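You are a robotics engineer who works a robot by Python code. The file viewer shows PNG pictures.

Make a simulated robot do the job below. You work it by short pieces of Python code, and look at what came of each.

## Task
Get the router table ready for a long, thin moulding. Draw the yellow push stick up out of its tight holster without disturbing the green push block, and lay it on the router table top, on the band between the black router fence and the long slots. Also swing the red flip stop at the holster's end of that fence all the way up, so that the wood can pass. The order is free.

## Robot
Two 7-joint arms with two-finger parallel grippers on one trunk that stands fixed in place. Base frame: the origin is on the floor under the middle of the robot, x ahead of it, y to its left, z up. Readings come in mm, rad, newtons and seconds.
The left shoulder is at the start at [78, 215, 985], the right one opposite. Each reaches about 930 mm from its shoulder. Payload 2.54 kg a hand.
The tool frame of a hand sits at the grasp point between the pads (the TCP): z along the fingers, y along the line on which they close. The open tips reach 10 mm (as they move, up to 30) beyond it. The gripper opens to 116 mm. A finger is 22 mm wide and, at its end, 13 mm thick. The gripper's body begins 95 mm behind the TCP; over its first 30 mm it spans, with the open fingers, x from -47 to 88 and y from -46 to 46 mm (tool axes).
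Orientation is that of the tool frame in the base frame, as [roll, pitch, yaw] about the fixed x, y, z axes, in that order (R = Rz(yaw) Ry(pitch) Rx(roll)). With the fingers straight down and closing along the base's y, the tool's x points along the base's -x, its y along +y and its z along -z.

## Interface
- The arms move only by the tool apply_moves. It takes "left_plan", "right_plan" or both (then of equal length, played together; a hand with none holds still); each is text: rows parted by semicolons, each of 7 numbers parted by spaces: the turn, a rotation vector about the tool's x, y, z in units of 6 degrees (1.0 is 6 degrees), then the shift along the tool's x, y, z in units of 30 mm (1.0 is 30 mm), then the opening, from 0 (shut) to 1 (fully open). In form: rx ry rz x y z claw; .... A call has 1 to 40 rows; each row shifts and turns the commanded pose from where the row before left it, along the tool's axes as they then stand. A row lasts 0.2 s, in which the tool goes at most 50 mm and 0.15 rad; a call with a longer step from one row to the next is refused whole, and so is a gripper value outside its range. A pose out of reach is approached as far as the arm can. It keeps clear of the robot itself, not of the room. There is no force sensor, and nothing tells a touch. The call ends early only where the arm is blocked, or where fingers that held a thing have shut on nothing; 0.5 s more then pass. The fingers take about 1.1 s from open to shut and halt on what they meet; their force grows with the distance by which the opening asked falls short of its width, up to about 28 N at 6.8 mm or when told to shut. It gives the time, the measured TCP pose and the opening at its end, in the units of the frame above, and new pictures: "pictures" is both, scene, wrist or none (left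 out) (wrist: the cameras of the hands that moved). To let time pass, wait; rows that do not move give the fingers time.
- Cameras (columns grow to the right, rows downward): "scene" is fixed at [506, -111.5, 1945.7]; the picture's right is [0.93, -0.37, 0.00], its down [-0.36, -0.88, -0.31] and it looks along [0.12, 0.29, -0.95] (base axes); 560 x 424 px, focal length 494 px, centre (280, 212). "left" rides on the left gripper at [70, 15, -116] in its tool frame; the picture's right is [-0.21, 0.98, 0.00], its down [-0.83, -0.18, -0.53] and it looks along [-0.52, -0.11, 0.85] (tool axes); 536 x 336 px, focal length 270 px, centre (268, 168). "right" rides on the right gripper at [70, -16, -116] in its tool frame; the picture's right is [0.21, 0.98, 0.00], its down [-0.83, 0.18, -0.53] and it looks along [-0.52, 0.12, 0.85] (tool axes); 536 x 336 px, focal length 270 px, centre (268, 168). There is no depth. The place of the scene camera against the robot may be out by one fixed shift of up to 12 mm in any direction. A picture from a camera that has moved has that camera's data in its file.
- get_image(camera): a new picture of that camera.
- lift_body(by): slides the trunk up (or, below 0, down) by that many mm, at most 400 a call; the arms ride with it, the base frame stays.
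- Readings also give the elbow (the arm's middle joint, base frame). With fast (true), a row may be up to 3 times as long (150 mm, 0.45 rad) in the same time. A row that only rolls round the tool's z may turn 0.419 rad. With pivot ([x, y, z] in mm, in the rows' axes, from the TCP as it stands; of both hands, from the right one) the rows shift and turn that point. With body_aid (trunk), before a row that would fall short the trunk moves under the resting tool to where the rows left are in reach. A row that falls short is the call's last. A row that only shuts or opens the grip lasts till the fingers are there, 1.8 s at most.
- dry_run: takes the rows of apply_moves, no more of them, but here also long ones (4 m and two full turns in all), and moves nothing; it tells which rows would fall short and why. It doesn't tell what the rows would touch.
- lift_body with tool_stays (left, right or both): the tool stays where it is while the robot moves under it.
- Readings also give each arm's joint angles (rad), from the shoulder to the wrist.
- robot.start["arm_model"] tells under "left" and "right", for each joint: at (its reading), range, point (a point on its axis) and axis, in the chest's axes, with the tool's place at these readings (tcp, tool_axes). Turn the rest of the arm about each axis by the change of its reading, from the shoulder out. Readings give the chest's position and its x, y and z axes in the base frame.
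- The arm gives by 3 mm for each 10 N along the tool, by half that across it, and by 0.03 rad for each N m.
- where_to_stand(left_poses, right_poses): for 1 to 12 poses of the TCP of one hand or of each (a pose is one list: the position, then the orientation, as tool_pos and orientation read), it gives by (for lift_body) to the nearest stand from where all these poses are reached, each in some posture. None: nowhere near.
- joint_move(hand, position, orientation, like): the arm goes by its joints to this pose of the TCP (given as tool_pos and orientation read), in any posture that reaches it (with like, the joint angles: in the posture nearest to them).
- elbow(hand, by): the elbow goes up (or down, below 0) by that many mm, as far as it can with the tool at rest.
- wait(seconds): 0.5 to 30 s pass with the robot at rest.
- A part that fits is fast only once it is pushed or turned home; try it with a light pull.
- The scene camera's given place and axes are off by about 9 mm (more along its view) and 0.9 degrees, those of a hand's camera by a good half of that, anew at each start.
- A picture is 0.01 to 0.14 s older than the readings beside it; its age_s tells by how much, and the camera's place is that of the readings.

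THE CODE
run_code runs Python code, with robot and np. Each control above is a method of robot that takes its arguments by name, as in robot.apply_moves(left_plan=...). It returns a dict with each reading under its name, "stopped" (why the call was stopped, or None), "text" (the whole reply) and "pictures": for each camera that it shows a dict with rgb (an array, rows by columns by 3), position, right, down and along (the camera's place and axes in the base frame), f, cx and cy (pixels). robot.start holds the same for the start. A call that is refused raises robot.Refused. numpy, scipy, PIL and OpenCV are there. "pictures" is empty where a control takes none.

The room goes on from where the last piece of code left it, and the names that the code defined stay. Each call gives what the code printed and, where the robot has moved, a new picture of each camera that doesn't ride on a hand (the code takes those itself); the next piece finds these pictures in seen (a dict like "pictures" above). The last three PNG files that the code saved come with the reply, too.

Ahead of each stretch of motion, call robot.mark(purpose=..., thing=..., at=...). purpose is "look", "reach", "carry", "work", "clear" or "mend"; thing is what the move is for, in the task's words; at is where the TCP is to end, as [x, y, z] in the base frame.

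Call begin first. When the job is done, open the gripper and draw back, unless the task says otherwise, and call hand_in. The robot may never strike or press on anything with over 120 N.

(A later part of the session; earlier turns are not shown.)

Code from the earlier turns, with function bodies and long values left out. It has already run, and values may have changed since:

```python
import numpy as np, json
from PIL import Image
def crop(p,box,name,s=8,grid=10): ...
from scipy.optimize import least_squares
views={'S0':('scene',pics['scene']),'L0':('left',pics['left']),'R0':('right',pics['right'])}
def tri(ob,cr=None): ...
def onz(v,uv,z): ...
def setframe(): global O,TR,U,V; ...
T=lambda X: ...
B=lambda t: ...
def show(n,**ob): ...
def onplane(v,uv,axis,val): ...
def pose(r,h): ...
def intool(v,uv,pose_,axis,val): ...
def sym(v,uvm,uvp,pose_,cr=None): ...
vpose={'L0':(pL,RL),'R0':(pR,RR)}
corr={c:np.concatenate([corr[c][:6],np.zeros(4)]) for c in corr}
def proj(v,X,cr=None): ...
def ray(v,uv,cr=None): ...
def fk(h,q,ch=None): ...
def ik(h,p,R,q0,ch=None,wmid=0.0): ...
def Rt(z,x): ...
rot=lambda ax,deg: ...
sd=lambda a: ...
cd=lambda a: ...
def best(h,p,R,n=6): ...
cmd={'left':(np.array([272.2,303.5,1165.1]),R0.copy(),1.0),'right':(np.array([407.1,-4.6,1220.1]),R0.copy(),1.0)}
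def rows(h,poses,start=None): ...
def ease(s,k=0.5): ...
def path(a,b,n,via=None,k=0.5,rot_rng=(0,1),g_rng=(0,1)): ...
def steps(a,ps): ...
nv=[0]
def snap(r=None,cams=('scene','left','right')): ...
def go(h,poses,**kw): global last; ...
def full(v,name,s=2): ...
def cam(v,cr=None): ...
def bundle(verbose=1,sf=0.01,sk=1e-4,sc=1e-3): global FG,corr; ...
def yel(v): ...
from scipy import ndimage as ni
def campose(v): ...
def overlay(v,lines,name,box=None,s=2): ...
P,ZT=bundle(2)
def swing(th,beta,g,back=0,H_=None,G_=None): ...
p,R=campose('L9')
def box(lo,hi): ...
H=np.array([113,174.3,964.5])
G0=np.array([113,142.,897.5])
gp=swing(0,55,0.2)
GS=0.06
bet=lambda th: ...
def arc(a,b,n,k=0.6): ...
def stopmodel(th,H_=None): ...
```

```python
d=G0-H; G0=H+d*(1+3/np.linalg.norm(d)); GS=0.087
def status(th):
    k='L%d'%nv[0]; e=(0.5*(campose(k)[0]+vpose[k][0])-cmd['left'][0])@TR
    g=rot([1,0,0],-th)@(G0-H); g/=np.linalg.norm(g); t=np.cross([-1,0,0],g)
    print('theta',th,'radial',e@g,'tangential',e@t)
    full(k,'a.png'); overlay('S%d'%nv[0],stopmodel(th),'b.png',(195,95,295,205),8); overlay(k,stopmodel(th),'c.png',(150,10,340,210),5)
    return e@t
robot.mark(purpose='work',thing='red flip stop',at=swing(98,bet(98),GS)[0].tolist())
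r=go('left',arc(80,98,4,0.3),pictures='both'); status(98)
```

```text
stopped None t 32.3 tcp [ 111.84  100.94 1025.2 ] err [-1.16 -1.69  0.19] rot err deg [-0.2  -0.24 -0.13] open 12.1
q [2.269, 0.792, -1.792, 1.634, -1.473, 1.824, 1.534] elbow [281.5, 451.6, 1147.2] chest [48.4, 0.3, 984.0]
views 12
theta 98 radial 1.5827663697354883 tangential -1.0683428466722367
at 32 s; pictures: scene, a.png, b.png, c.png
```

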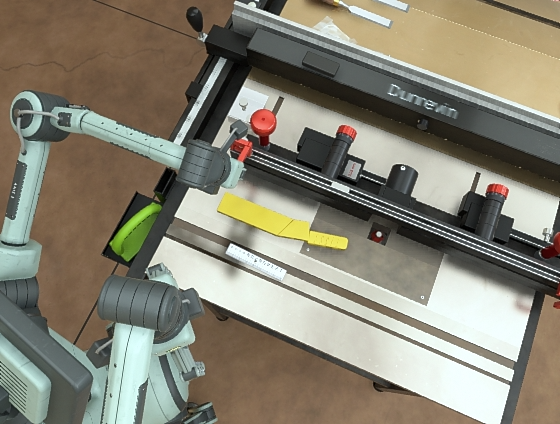

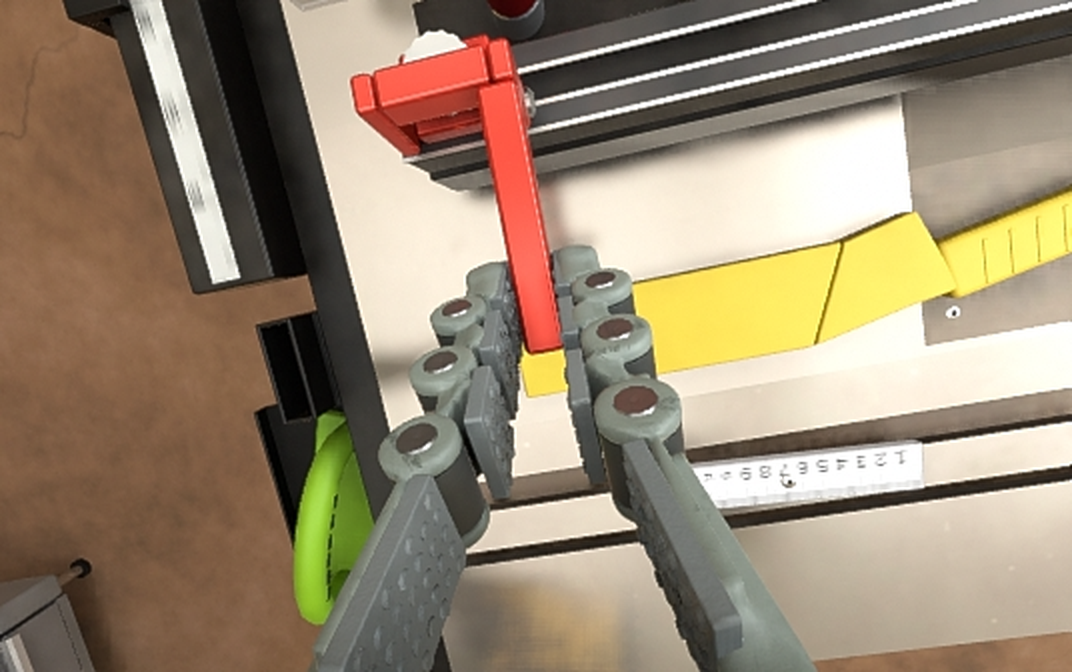

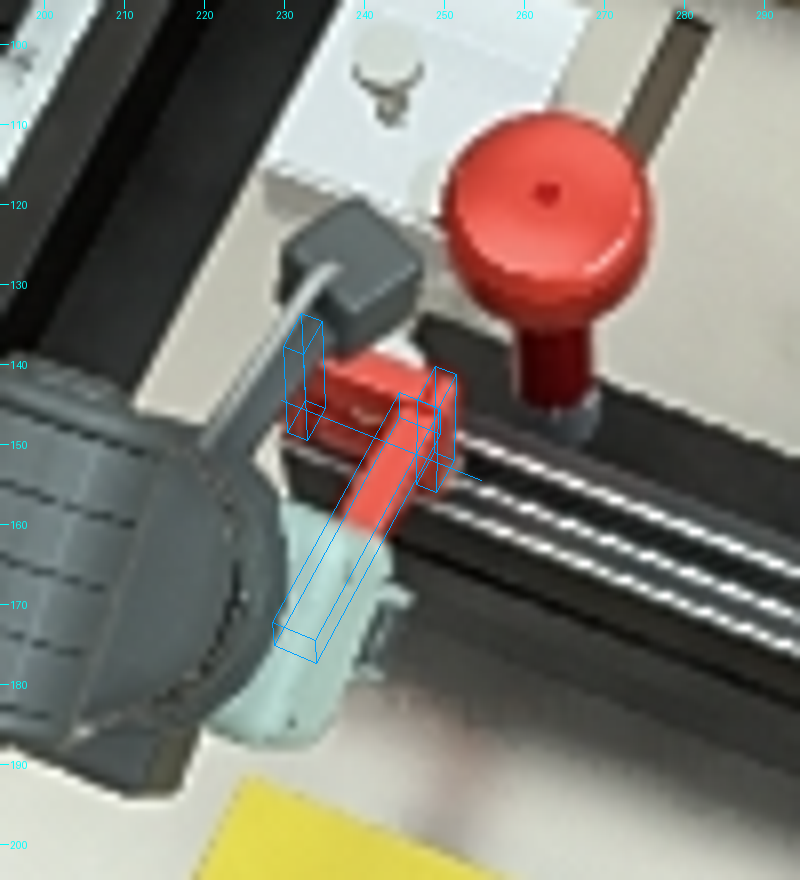

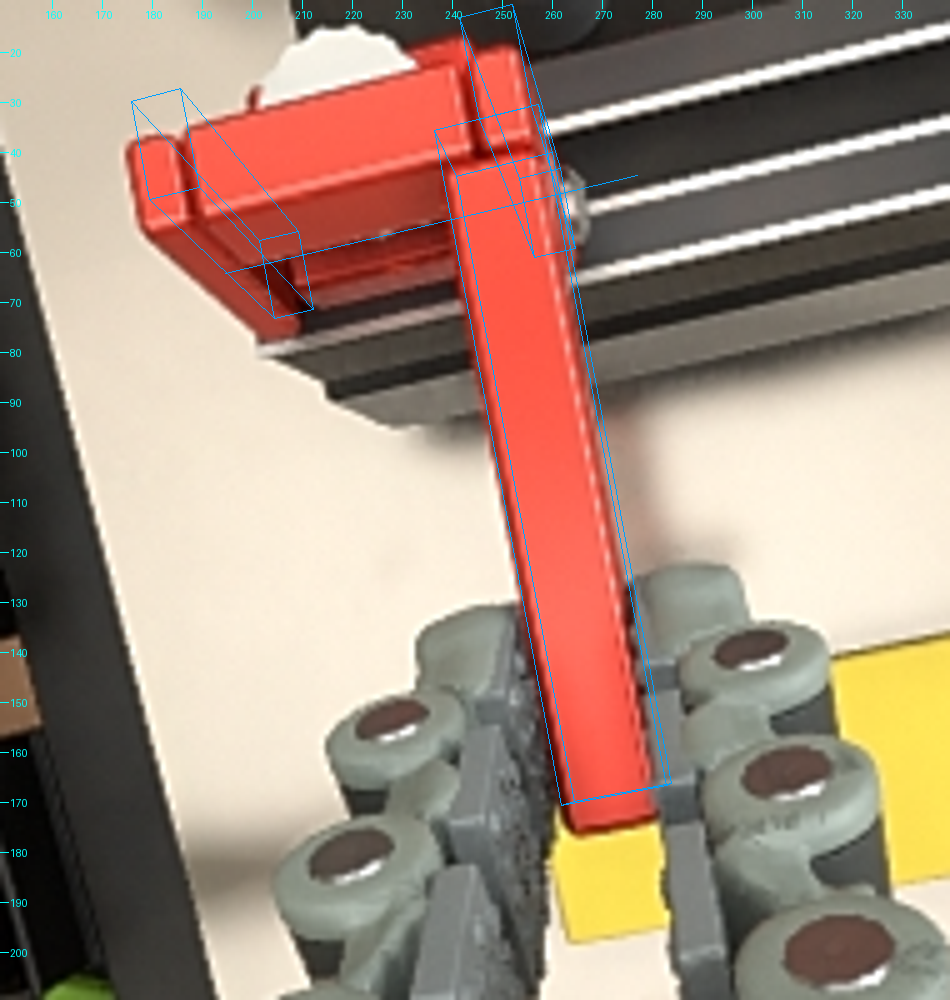

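```python
show('pin',L11=(260.3,33.5),L12=(265.5,51),L10=(249.5,5),L9=(254.5,2))
show('pin',L11=(260.3,33.5),L12=(265.5,51),S0=(250.8,152.3))
show('fbase',L9=(220,130.5),L10=(210,152.5),L11=(225.5,95.5),L12=(228.5,95.7))
show('pf',L9=(510,71),L11=(460.5,43),L12=(451,46.5)); print(T(P['pf']))
feat={'L9':[(247,43.5),(274,140.3),(162.5,65.5)],'L10':[(238,61),(271.5,168.7),(124,90)],'L11':[(244.5,10),(272.5,175.8),(168.5,30.5)],'L12':[(248,19.5),(272,175),(180,37.5)]}
pins=dict(L11=(260.3,33.5),L12=(265.5,51),L10=(249.5,5),L9=(254.5,2))
def fitstop():
    vs=[v for v in feat if v not in ('L9','L10')]
    def f(x):
        Hh=x[:3]; Q=x[3:12].reshape(3,3); th=dict(zip(vs,x[12:]),L9=0,L10=0); r=[[(Hh[2]-964)/1,(Q[0,2]-970)/1,(Q[1,2]-881.5)/1,(Q[2,2]-970)/1]]
        for v in feat:
            uv=proj(v,B(Hh+(Q-Hh)@rot([1,0,0],-th[v]).T))
            r+= [uv[i]-a for i,a in enumerate(feat[v]) if a is not None]
        for v in pins: r.append((proj(v,B(Hh))-pins[v])/(2 if v in('L9','L10') else 1))
        return np.concatenate(r)
    s=least_squares(f,np.array([120,173,964,114,137,970,112,137,881,75,137,970]+[100.]*len(vs))); print('H',s.x[:3],'Q',s.x[3:12],'theta',dict(zip(vs,np.round(s.x[12:],1).tolist())),'rms',np.sqrt(np.mean(s.fun**2))); return s.x
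x=fitstop()
```

```text
pin [120.23 172.9  963.31] [629.21 324.16 963.31] {'L11': [0.8, 0.8], 'L12': [1.0, -1.3], 'L10': [-1.1, 1.3], 'L9': [0.0, -1.4]}
pin [119.91 170.07 971.69] [626.98 322.38 971.69] {'L11': [-0.4, -0.2], 'L12': [0.4, -0.2], 'S0': [-0.5, 1.1]}
fbase [ 69.63 161.19 874.38] [585.15 351.65 874.38] {'L9': [-0.1, -1.6], 'L10': [0.6, 1.4], 'L11': [-0.9, 0.5], 'L12': [0.1, -0.5]}
pf [295.91 162.79 867.14] [746.3  192.8  867.14] {'L9': [1.5, 0.2], 'L11': [-1.6, 0.2], 'L12': [-0.4, -1.1]}
[294.15 163.01 868.54]
H [119.96 172.54 964.41] Q [114.81 138.7  969.42 111.47 138.42 879.98  73.84 138.49 968.78] theta {'L11': 80.4, 'L12': 97.6} rms 1.0852370313264488
at 32 s; pictures: none, as the robot has not moved
```

```python
Gc=H+rot([1,0,0],-98)@(G0-H)+[0,-1.5,0.3]
H=np.array([113,172.5,964.4]); G0=H+rot([1,0,0],97.6)@(Gc-H); print(G0)
def stopmodel(th,H_=None):
    H_=H if H_ is None else H_
    L=box((105.5,138.4,880),(117.5,150.4,957.5))+box((71,138.4,957.5),(77,179,969.3))+box((111.5,138.4,957.5),(117.5,179,969.3))
    return [H_+(l-H_)@rot([1,0,0],-th).T for l in L]+[[H_-[45,0,0],H_+[15,0,0]]]
robot.mark(purpose='work',thing='red flip stop',at=swing(116,bet(116),GS)[0].tolist())
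r=go('left',arc(98,116,4,0.3),pictures='both'); status(116)
```

```text
[113.   137.98 895.18]
stopped None t 33.4 tcp [ 111.27  119.75 1045.4 ] err [-1.73 -0.2   1.43] rot err deg [ 0.07 -0.03 -0.04] open 12.1
q [2.29, 0.756, -1.826, 1.454, -1.382, 1.84, 1.405] elbow [282.5, 443.2, 1157.8] chest [48.6, 0.5, 984.4]
views 13
theta 116 radial 0.6176002952644016 tangential 0.6104856008426873
at 33 s; pictures: scene, a.png, b.png, c.png
```

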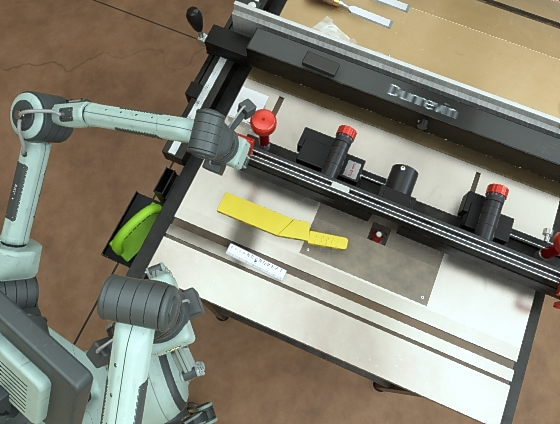

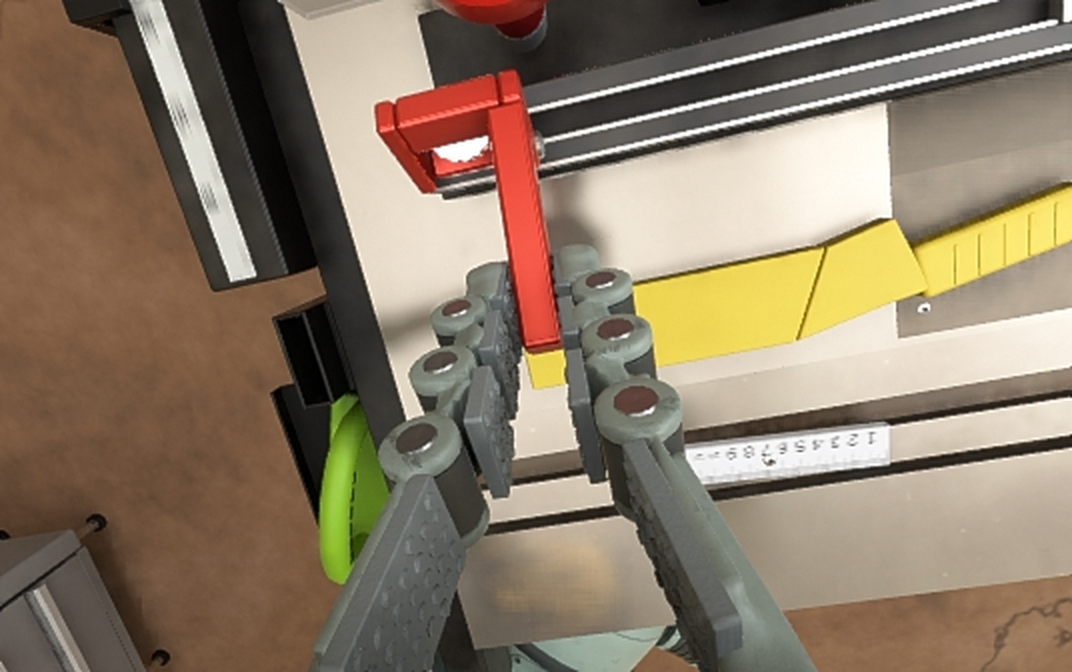

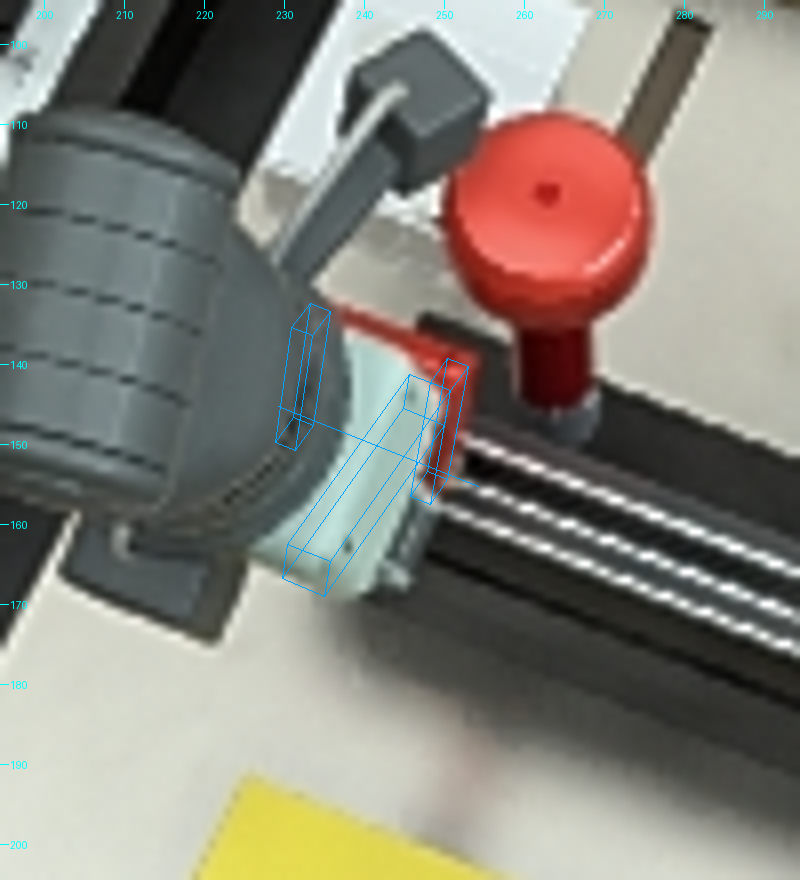

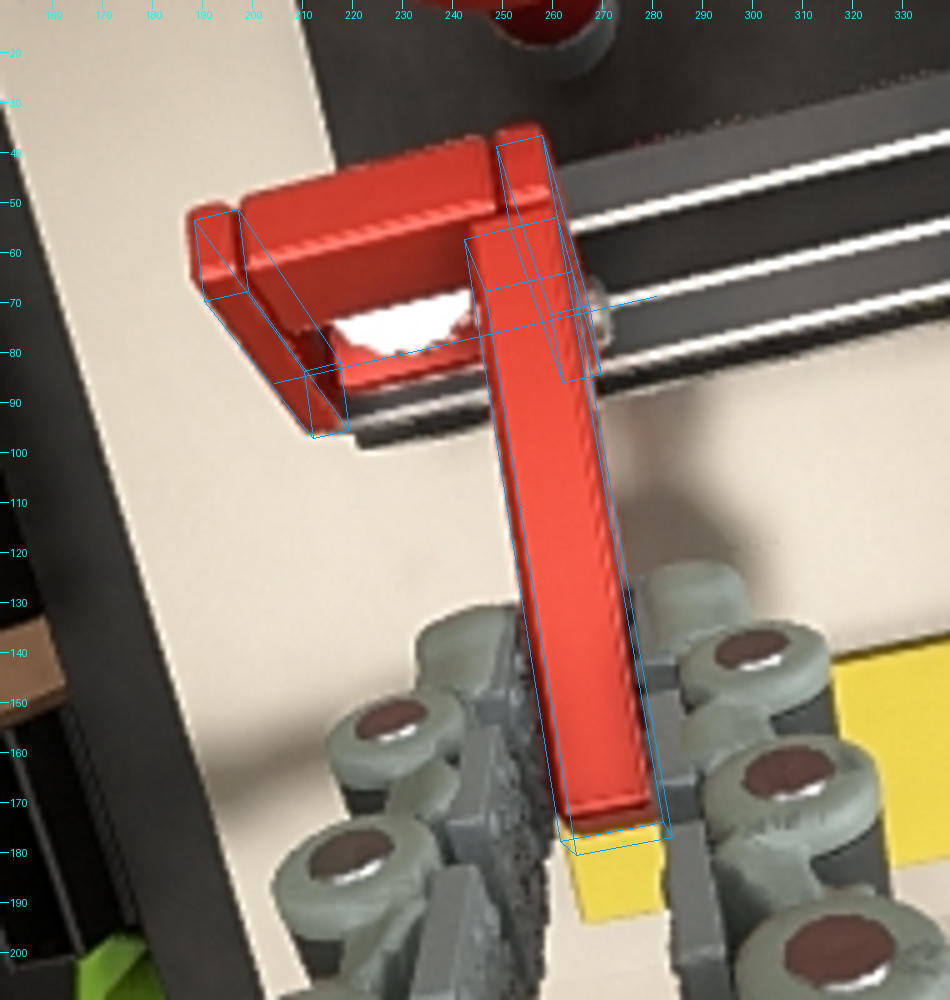

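```python
H[0]=G0[0]=112.2
b116=bet(116); bet=lambda th:b116-0.08*(th-116)
print(robot.dry_run(left_plan=rows('left',arc(116,185,8)))['text'])
robot.mark(purpose='work',thing='red flip stop',at=swing(138,bet(138),GS)[0].tolist())
r=go('left',arc(116,138,4,0.3),pictures='both'); status(138)
```

```text
every row is in reach
stopped stopped in row 4 (left hand): the held thing left the tool; the commanded pose is now the measured one t 34.9 tcp [ 112.48  146.41 1057.2 ] err [ 0.28 -0.52 -0.1 ] rot err deg [ 0.22  0.2  -0.21] open 10.1
q [2.279, 0.724, -1.827, 1.314, -1.386, 1.861, 1.299] elbow [291.1, 431.1, 1159.9] chest [48.6, 0.5, 984.3]
t: 34.9
left_tool_pos: [605.0, 310.9, 1057.2]
left_orientation: [-3.138, -0.265, 0.781]
left_opening: 10.1
left_joint angles: [2.279, 0.724, -1.827, 1.314, -1.386, 1.861, 1.299]
left_elbow: [291.1, 431.1, 1159.9]
right_tool_pos: [407.5, -4.9, 1219.9]
right_orientation: [-3.141, 0.002, 3.141]
right_opening: 116.0
right_joint angles: [2.684, 0.162, -1.857, 1.089, -0.538, 2.007, -2.138]
right_elbow: [236.8, -254.3, 1295.9]
left joints allow a turn about the tool's z of: [4.189, -1.745]
trunk travel left (down, up): [-222.0, 68.0]
chest position: [48.6, 0.5, 984.3]
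chest axes: [[1.0, 0.0, 0.0], [0.0, 1.0, 0.0002], [0.0, -0.0002, 1.0]]
stopped in row 4 (left hand): the held thing left the tool; the commanded pose is now the measured one
views 14
theta 138 radial -0.11872720907304 tangential -0.3378288860466294
at 35 s; pictures: scene, a.png, b.png, c.png
```

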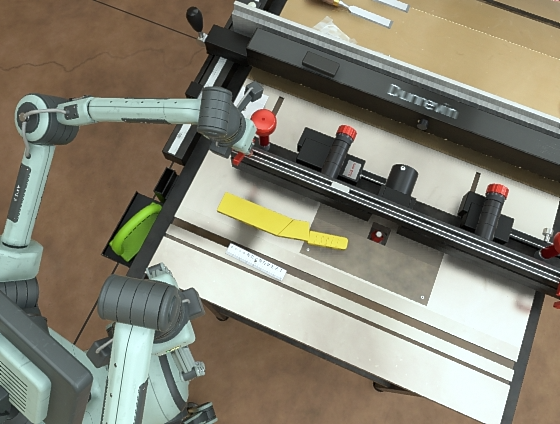

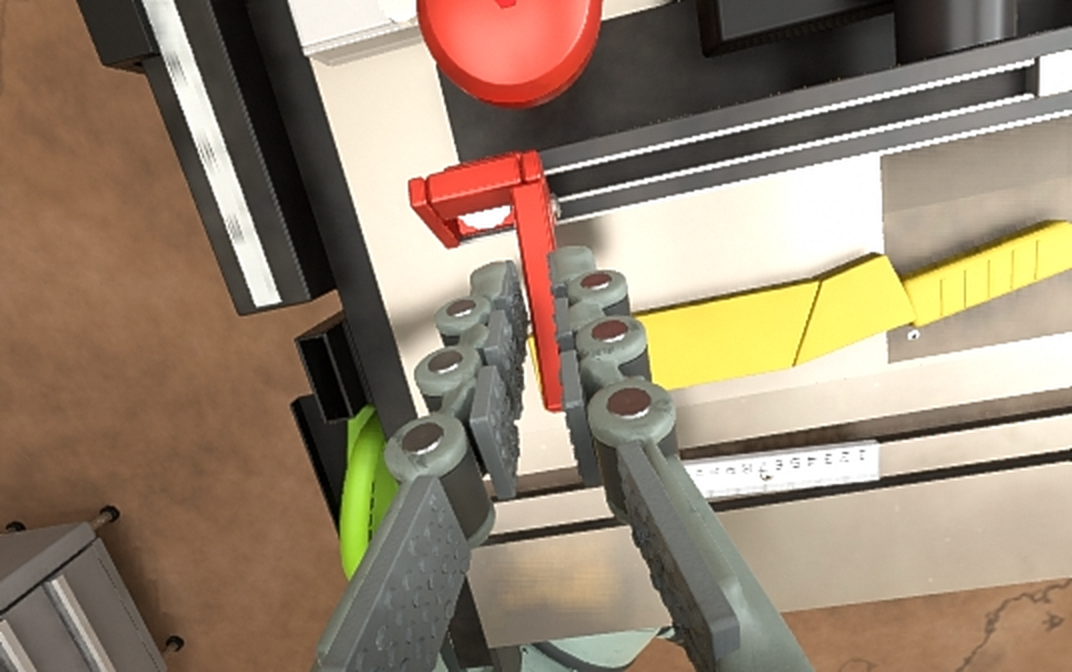

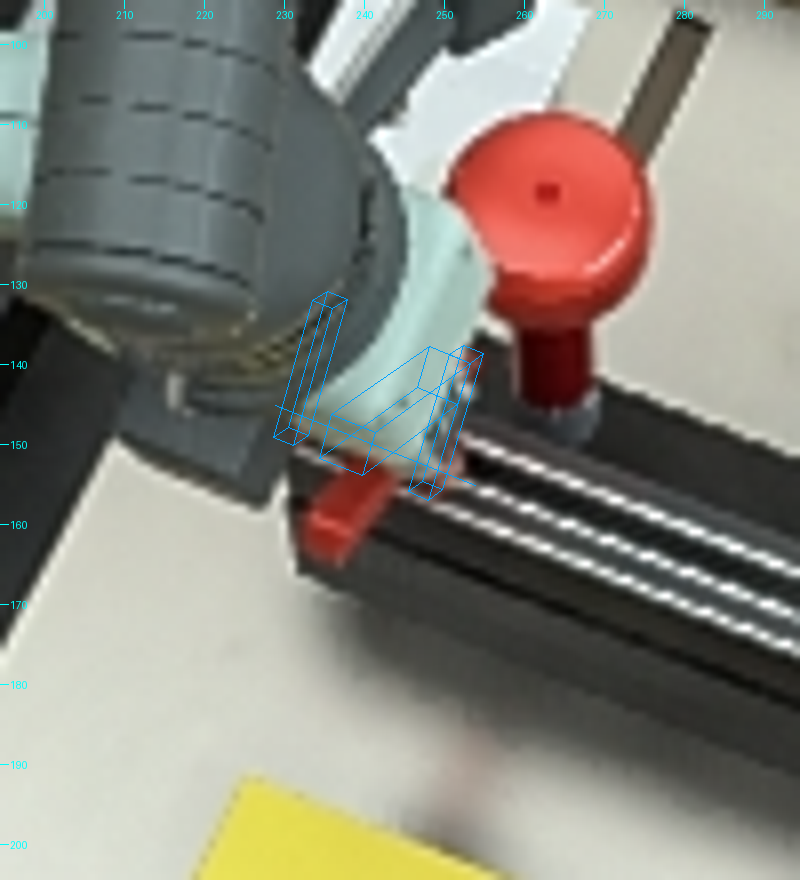

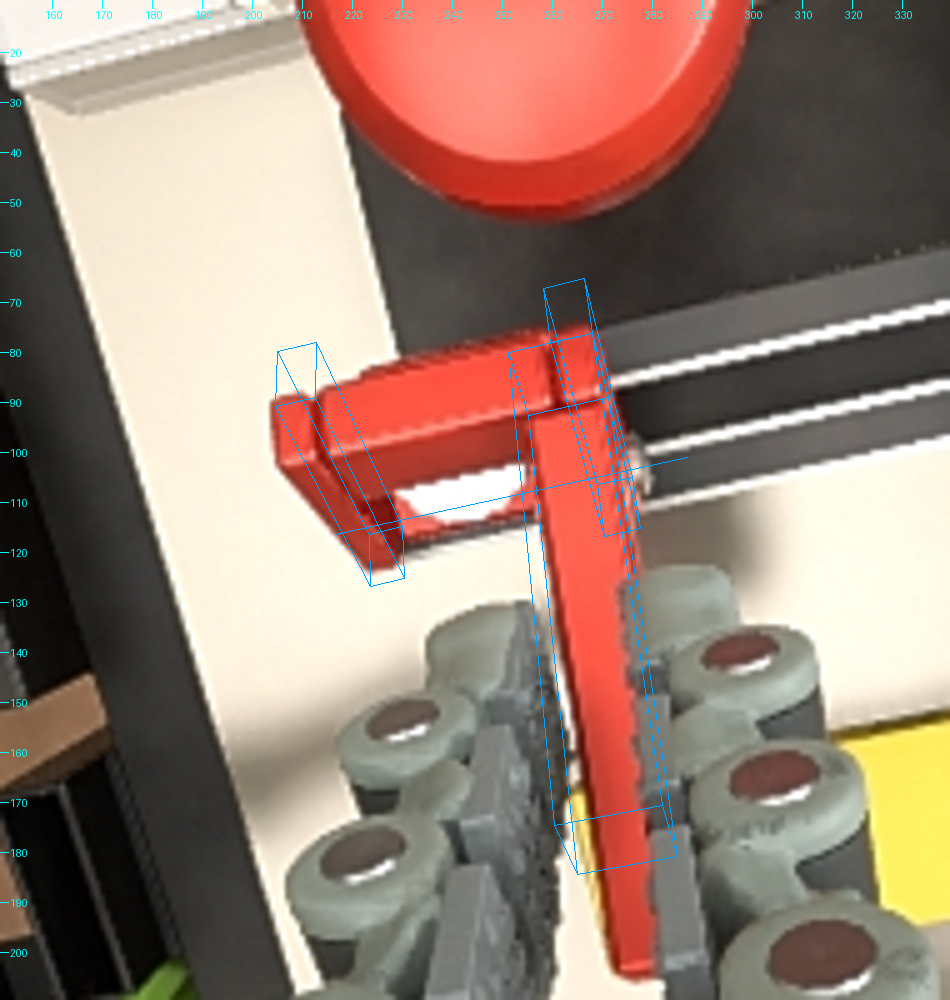

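```python
feat['L13']=[(253,35),(270.8,171),(191.7,50.5)]; pins['L13']=(270.3,73)
feat['L14']=[(264,76),(277,203),(208,89)]; pins['L14']=(278.5,102.5)
x=fitstop()
cmd['left']=(0.5*(campose('L14')[0]+vpose['L14'][0]),cmd['left'][1],GS)
print(corr.keys())
ims=[]
for th in (116,120,124):
    overlay('S14',stopmodel(th),'t.png',(222,135,262,175),10); ims.append(np.array(Image.open('t.png')))
Image.fromarray(np.hstack(ims)).save('a.png')
overlay('L14',stopmodel(120),'b.png',(190,60,310,220),6)
crop(views['L14'][1],(190,60,310,140),'c.png',9)
```

```text
H [119.96 172.48 964.48] Q [114.78 138.62 969.49 111.24 138.47 879.97  73.83 138.34 968.87] theta {'L11': 80.3, 'L12': 97.6, 'L13': 119.4, 'L14': 121.1} rms 1.0507808389065296
dict_keys(['scene', 'left', 'right', 'L0', 'L1', 'L2', 'L5', 'L6', 'R0'])
at 35 s; pictures: a.png, b.png, c.png
```

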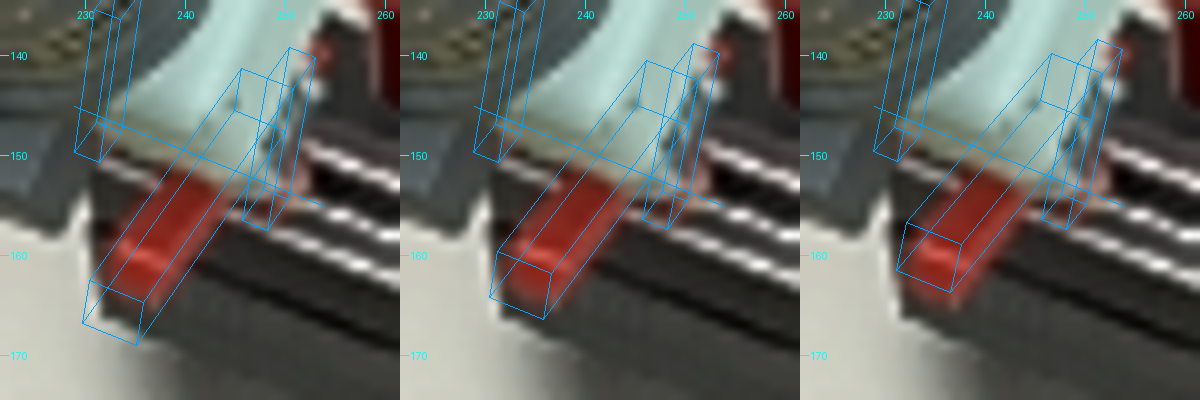

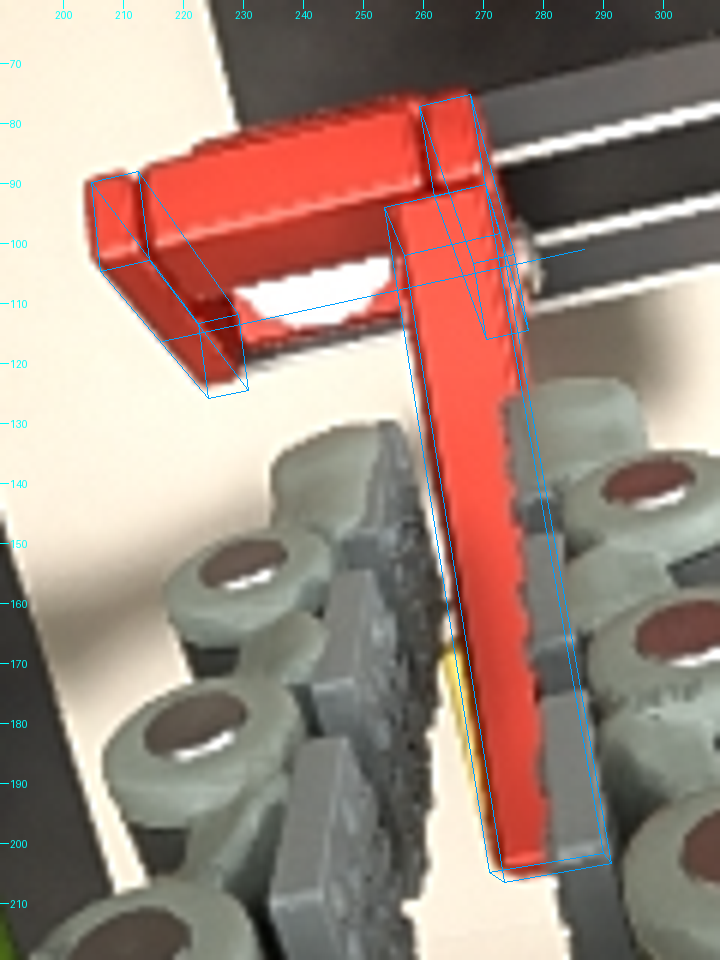

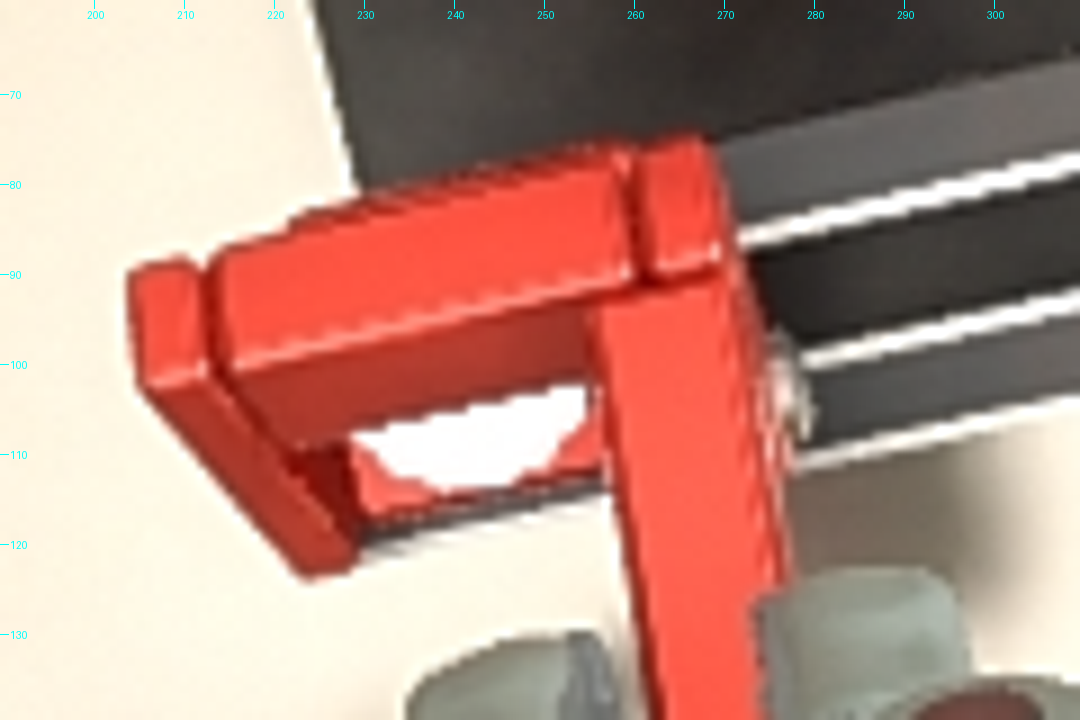

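```python
c=T(cmd['left'][0])
end=(B([10,60,1170]),cmd['left'][1],1.0)
pe=path(cmd['left'],end,10,via=[B([c[0],c[1]-5,1160])],k=0.6,g_rng=(0.05,0.9))
print(robot.dry_run(left_plan=rows('left',pe))['text'])
robot.mark(purpose='clear',thing='red flip stop',at=end[0].tolist())
r=go('left',pe,pictures='both')
r=robot.wait(seconds=2); snap(r)
full('S16','a.png'); overlay('L16',stopmodel(120),'b.png')
ims=[]
for v in ('S14','S15','S16'):
    overlay(v,stopmodel(120),'t.png',(220,125,264,175),9); ims.append(np.array(Image.open('t.png')))
Image.fromarray(np.hstack(ims)).save('c.png')
m=yel('S16'); lab,_=ni.label(m); ys,xs=np.where(m&(np.arange(424)[:,None]>180)&(np.arange(560)[None]>200)&(np.arange(560)[None]<360)&(np.arange(424)[:,None]<260))
Q=np.array([T(onz('S16',(a,b),880)) for a,b in zip(xs,ys)]); print('stick extent',Q.min(0),Q.max(0))
```

```text
every row is in reach
stopped None t 37.4 tcp [   9.3    60.51 1169.3 ] err [-0.7   0.51 -0.7 ] rot err deg [ 0.34  0.31 -0.29] open 116.0
q [2.751, 0.773, -2.059, 1.45, -1.103, 2.011, 1.311] elbow [186.3, 446.1, 1224.3] chest [48.8, 0.7, 984.8]
views 15
views 16
stick extent [ 87.16  46.36 880.  ] [385.51 102.59 880.  ]
at 39 s; pictures: scene, b.png, t.png, c.png
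```

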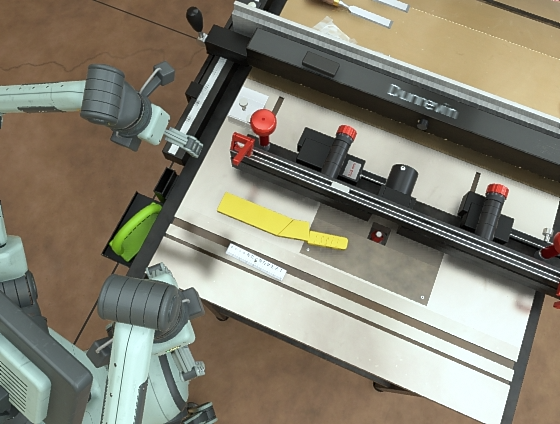

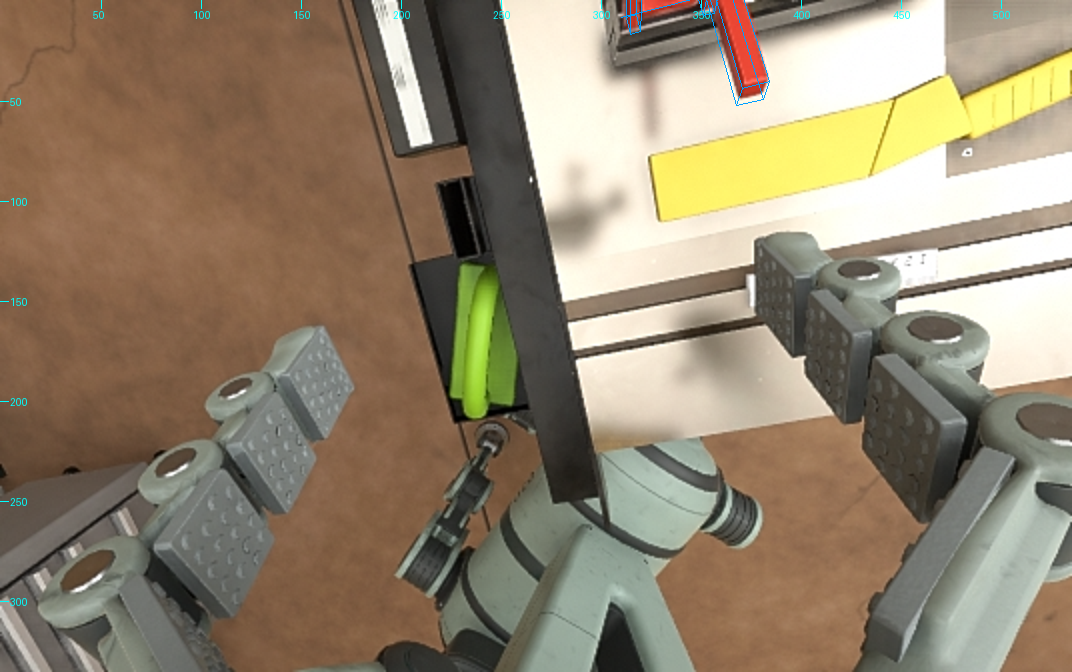

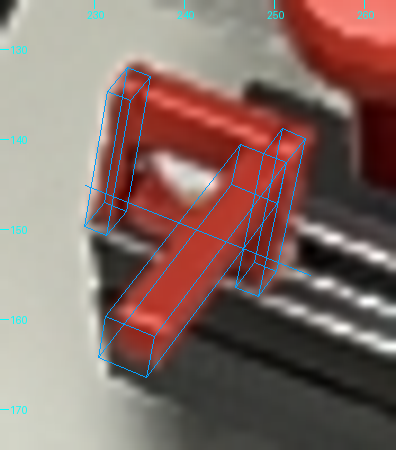

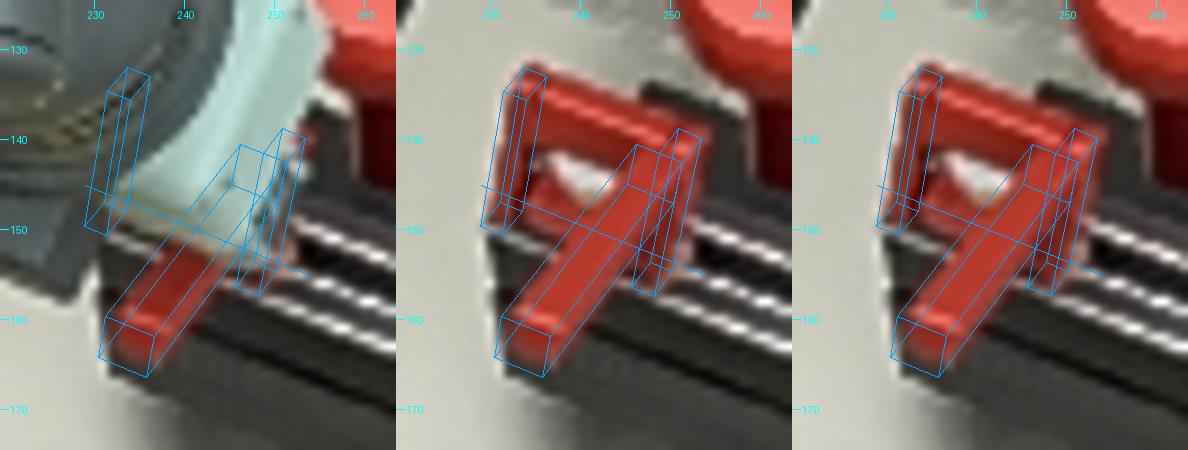

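Request:
hand_in()

```text
Handed in.
```

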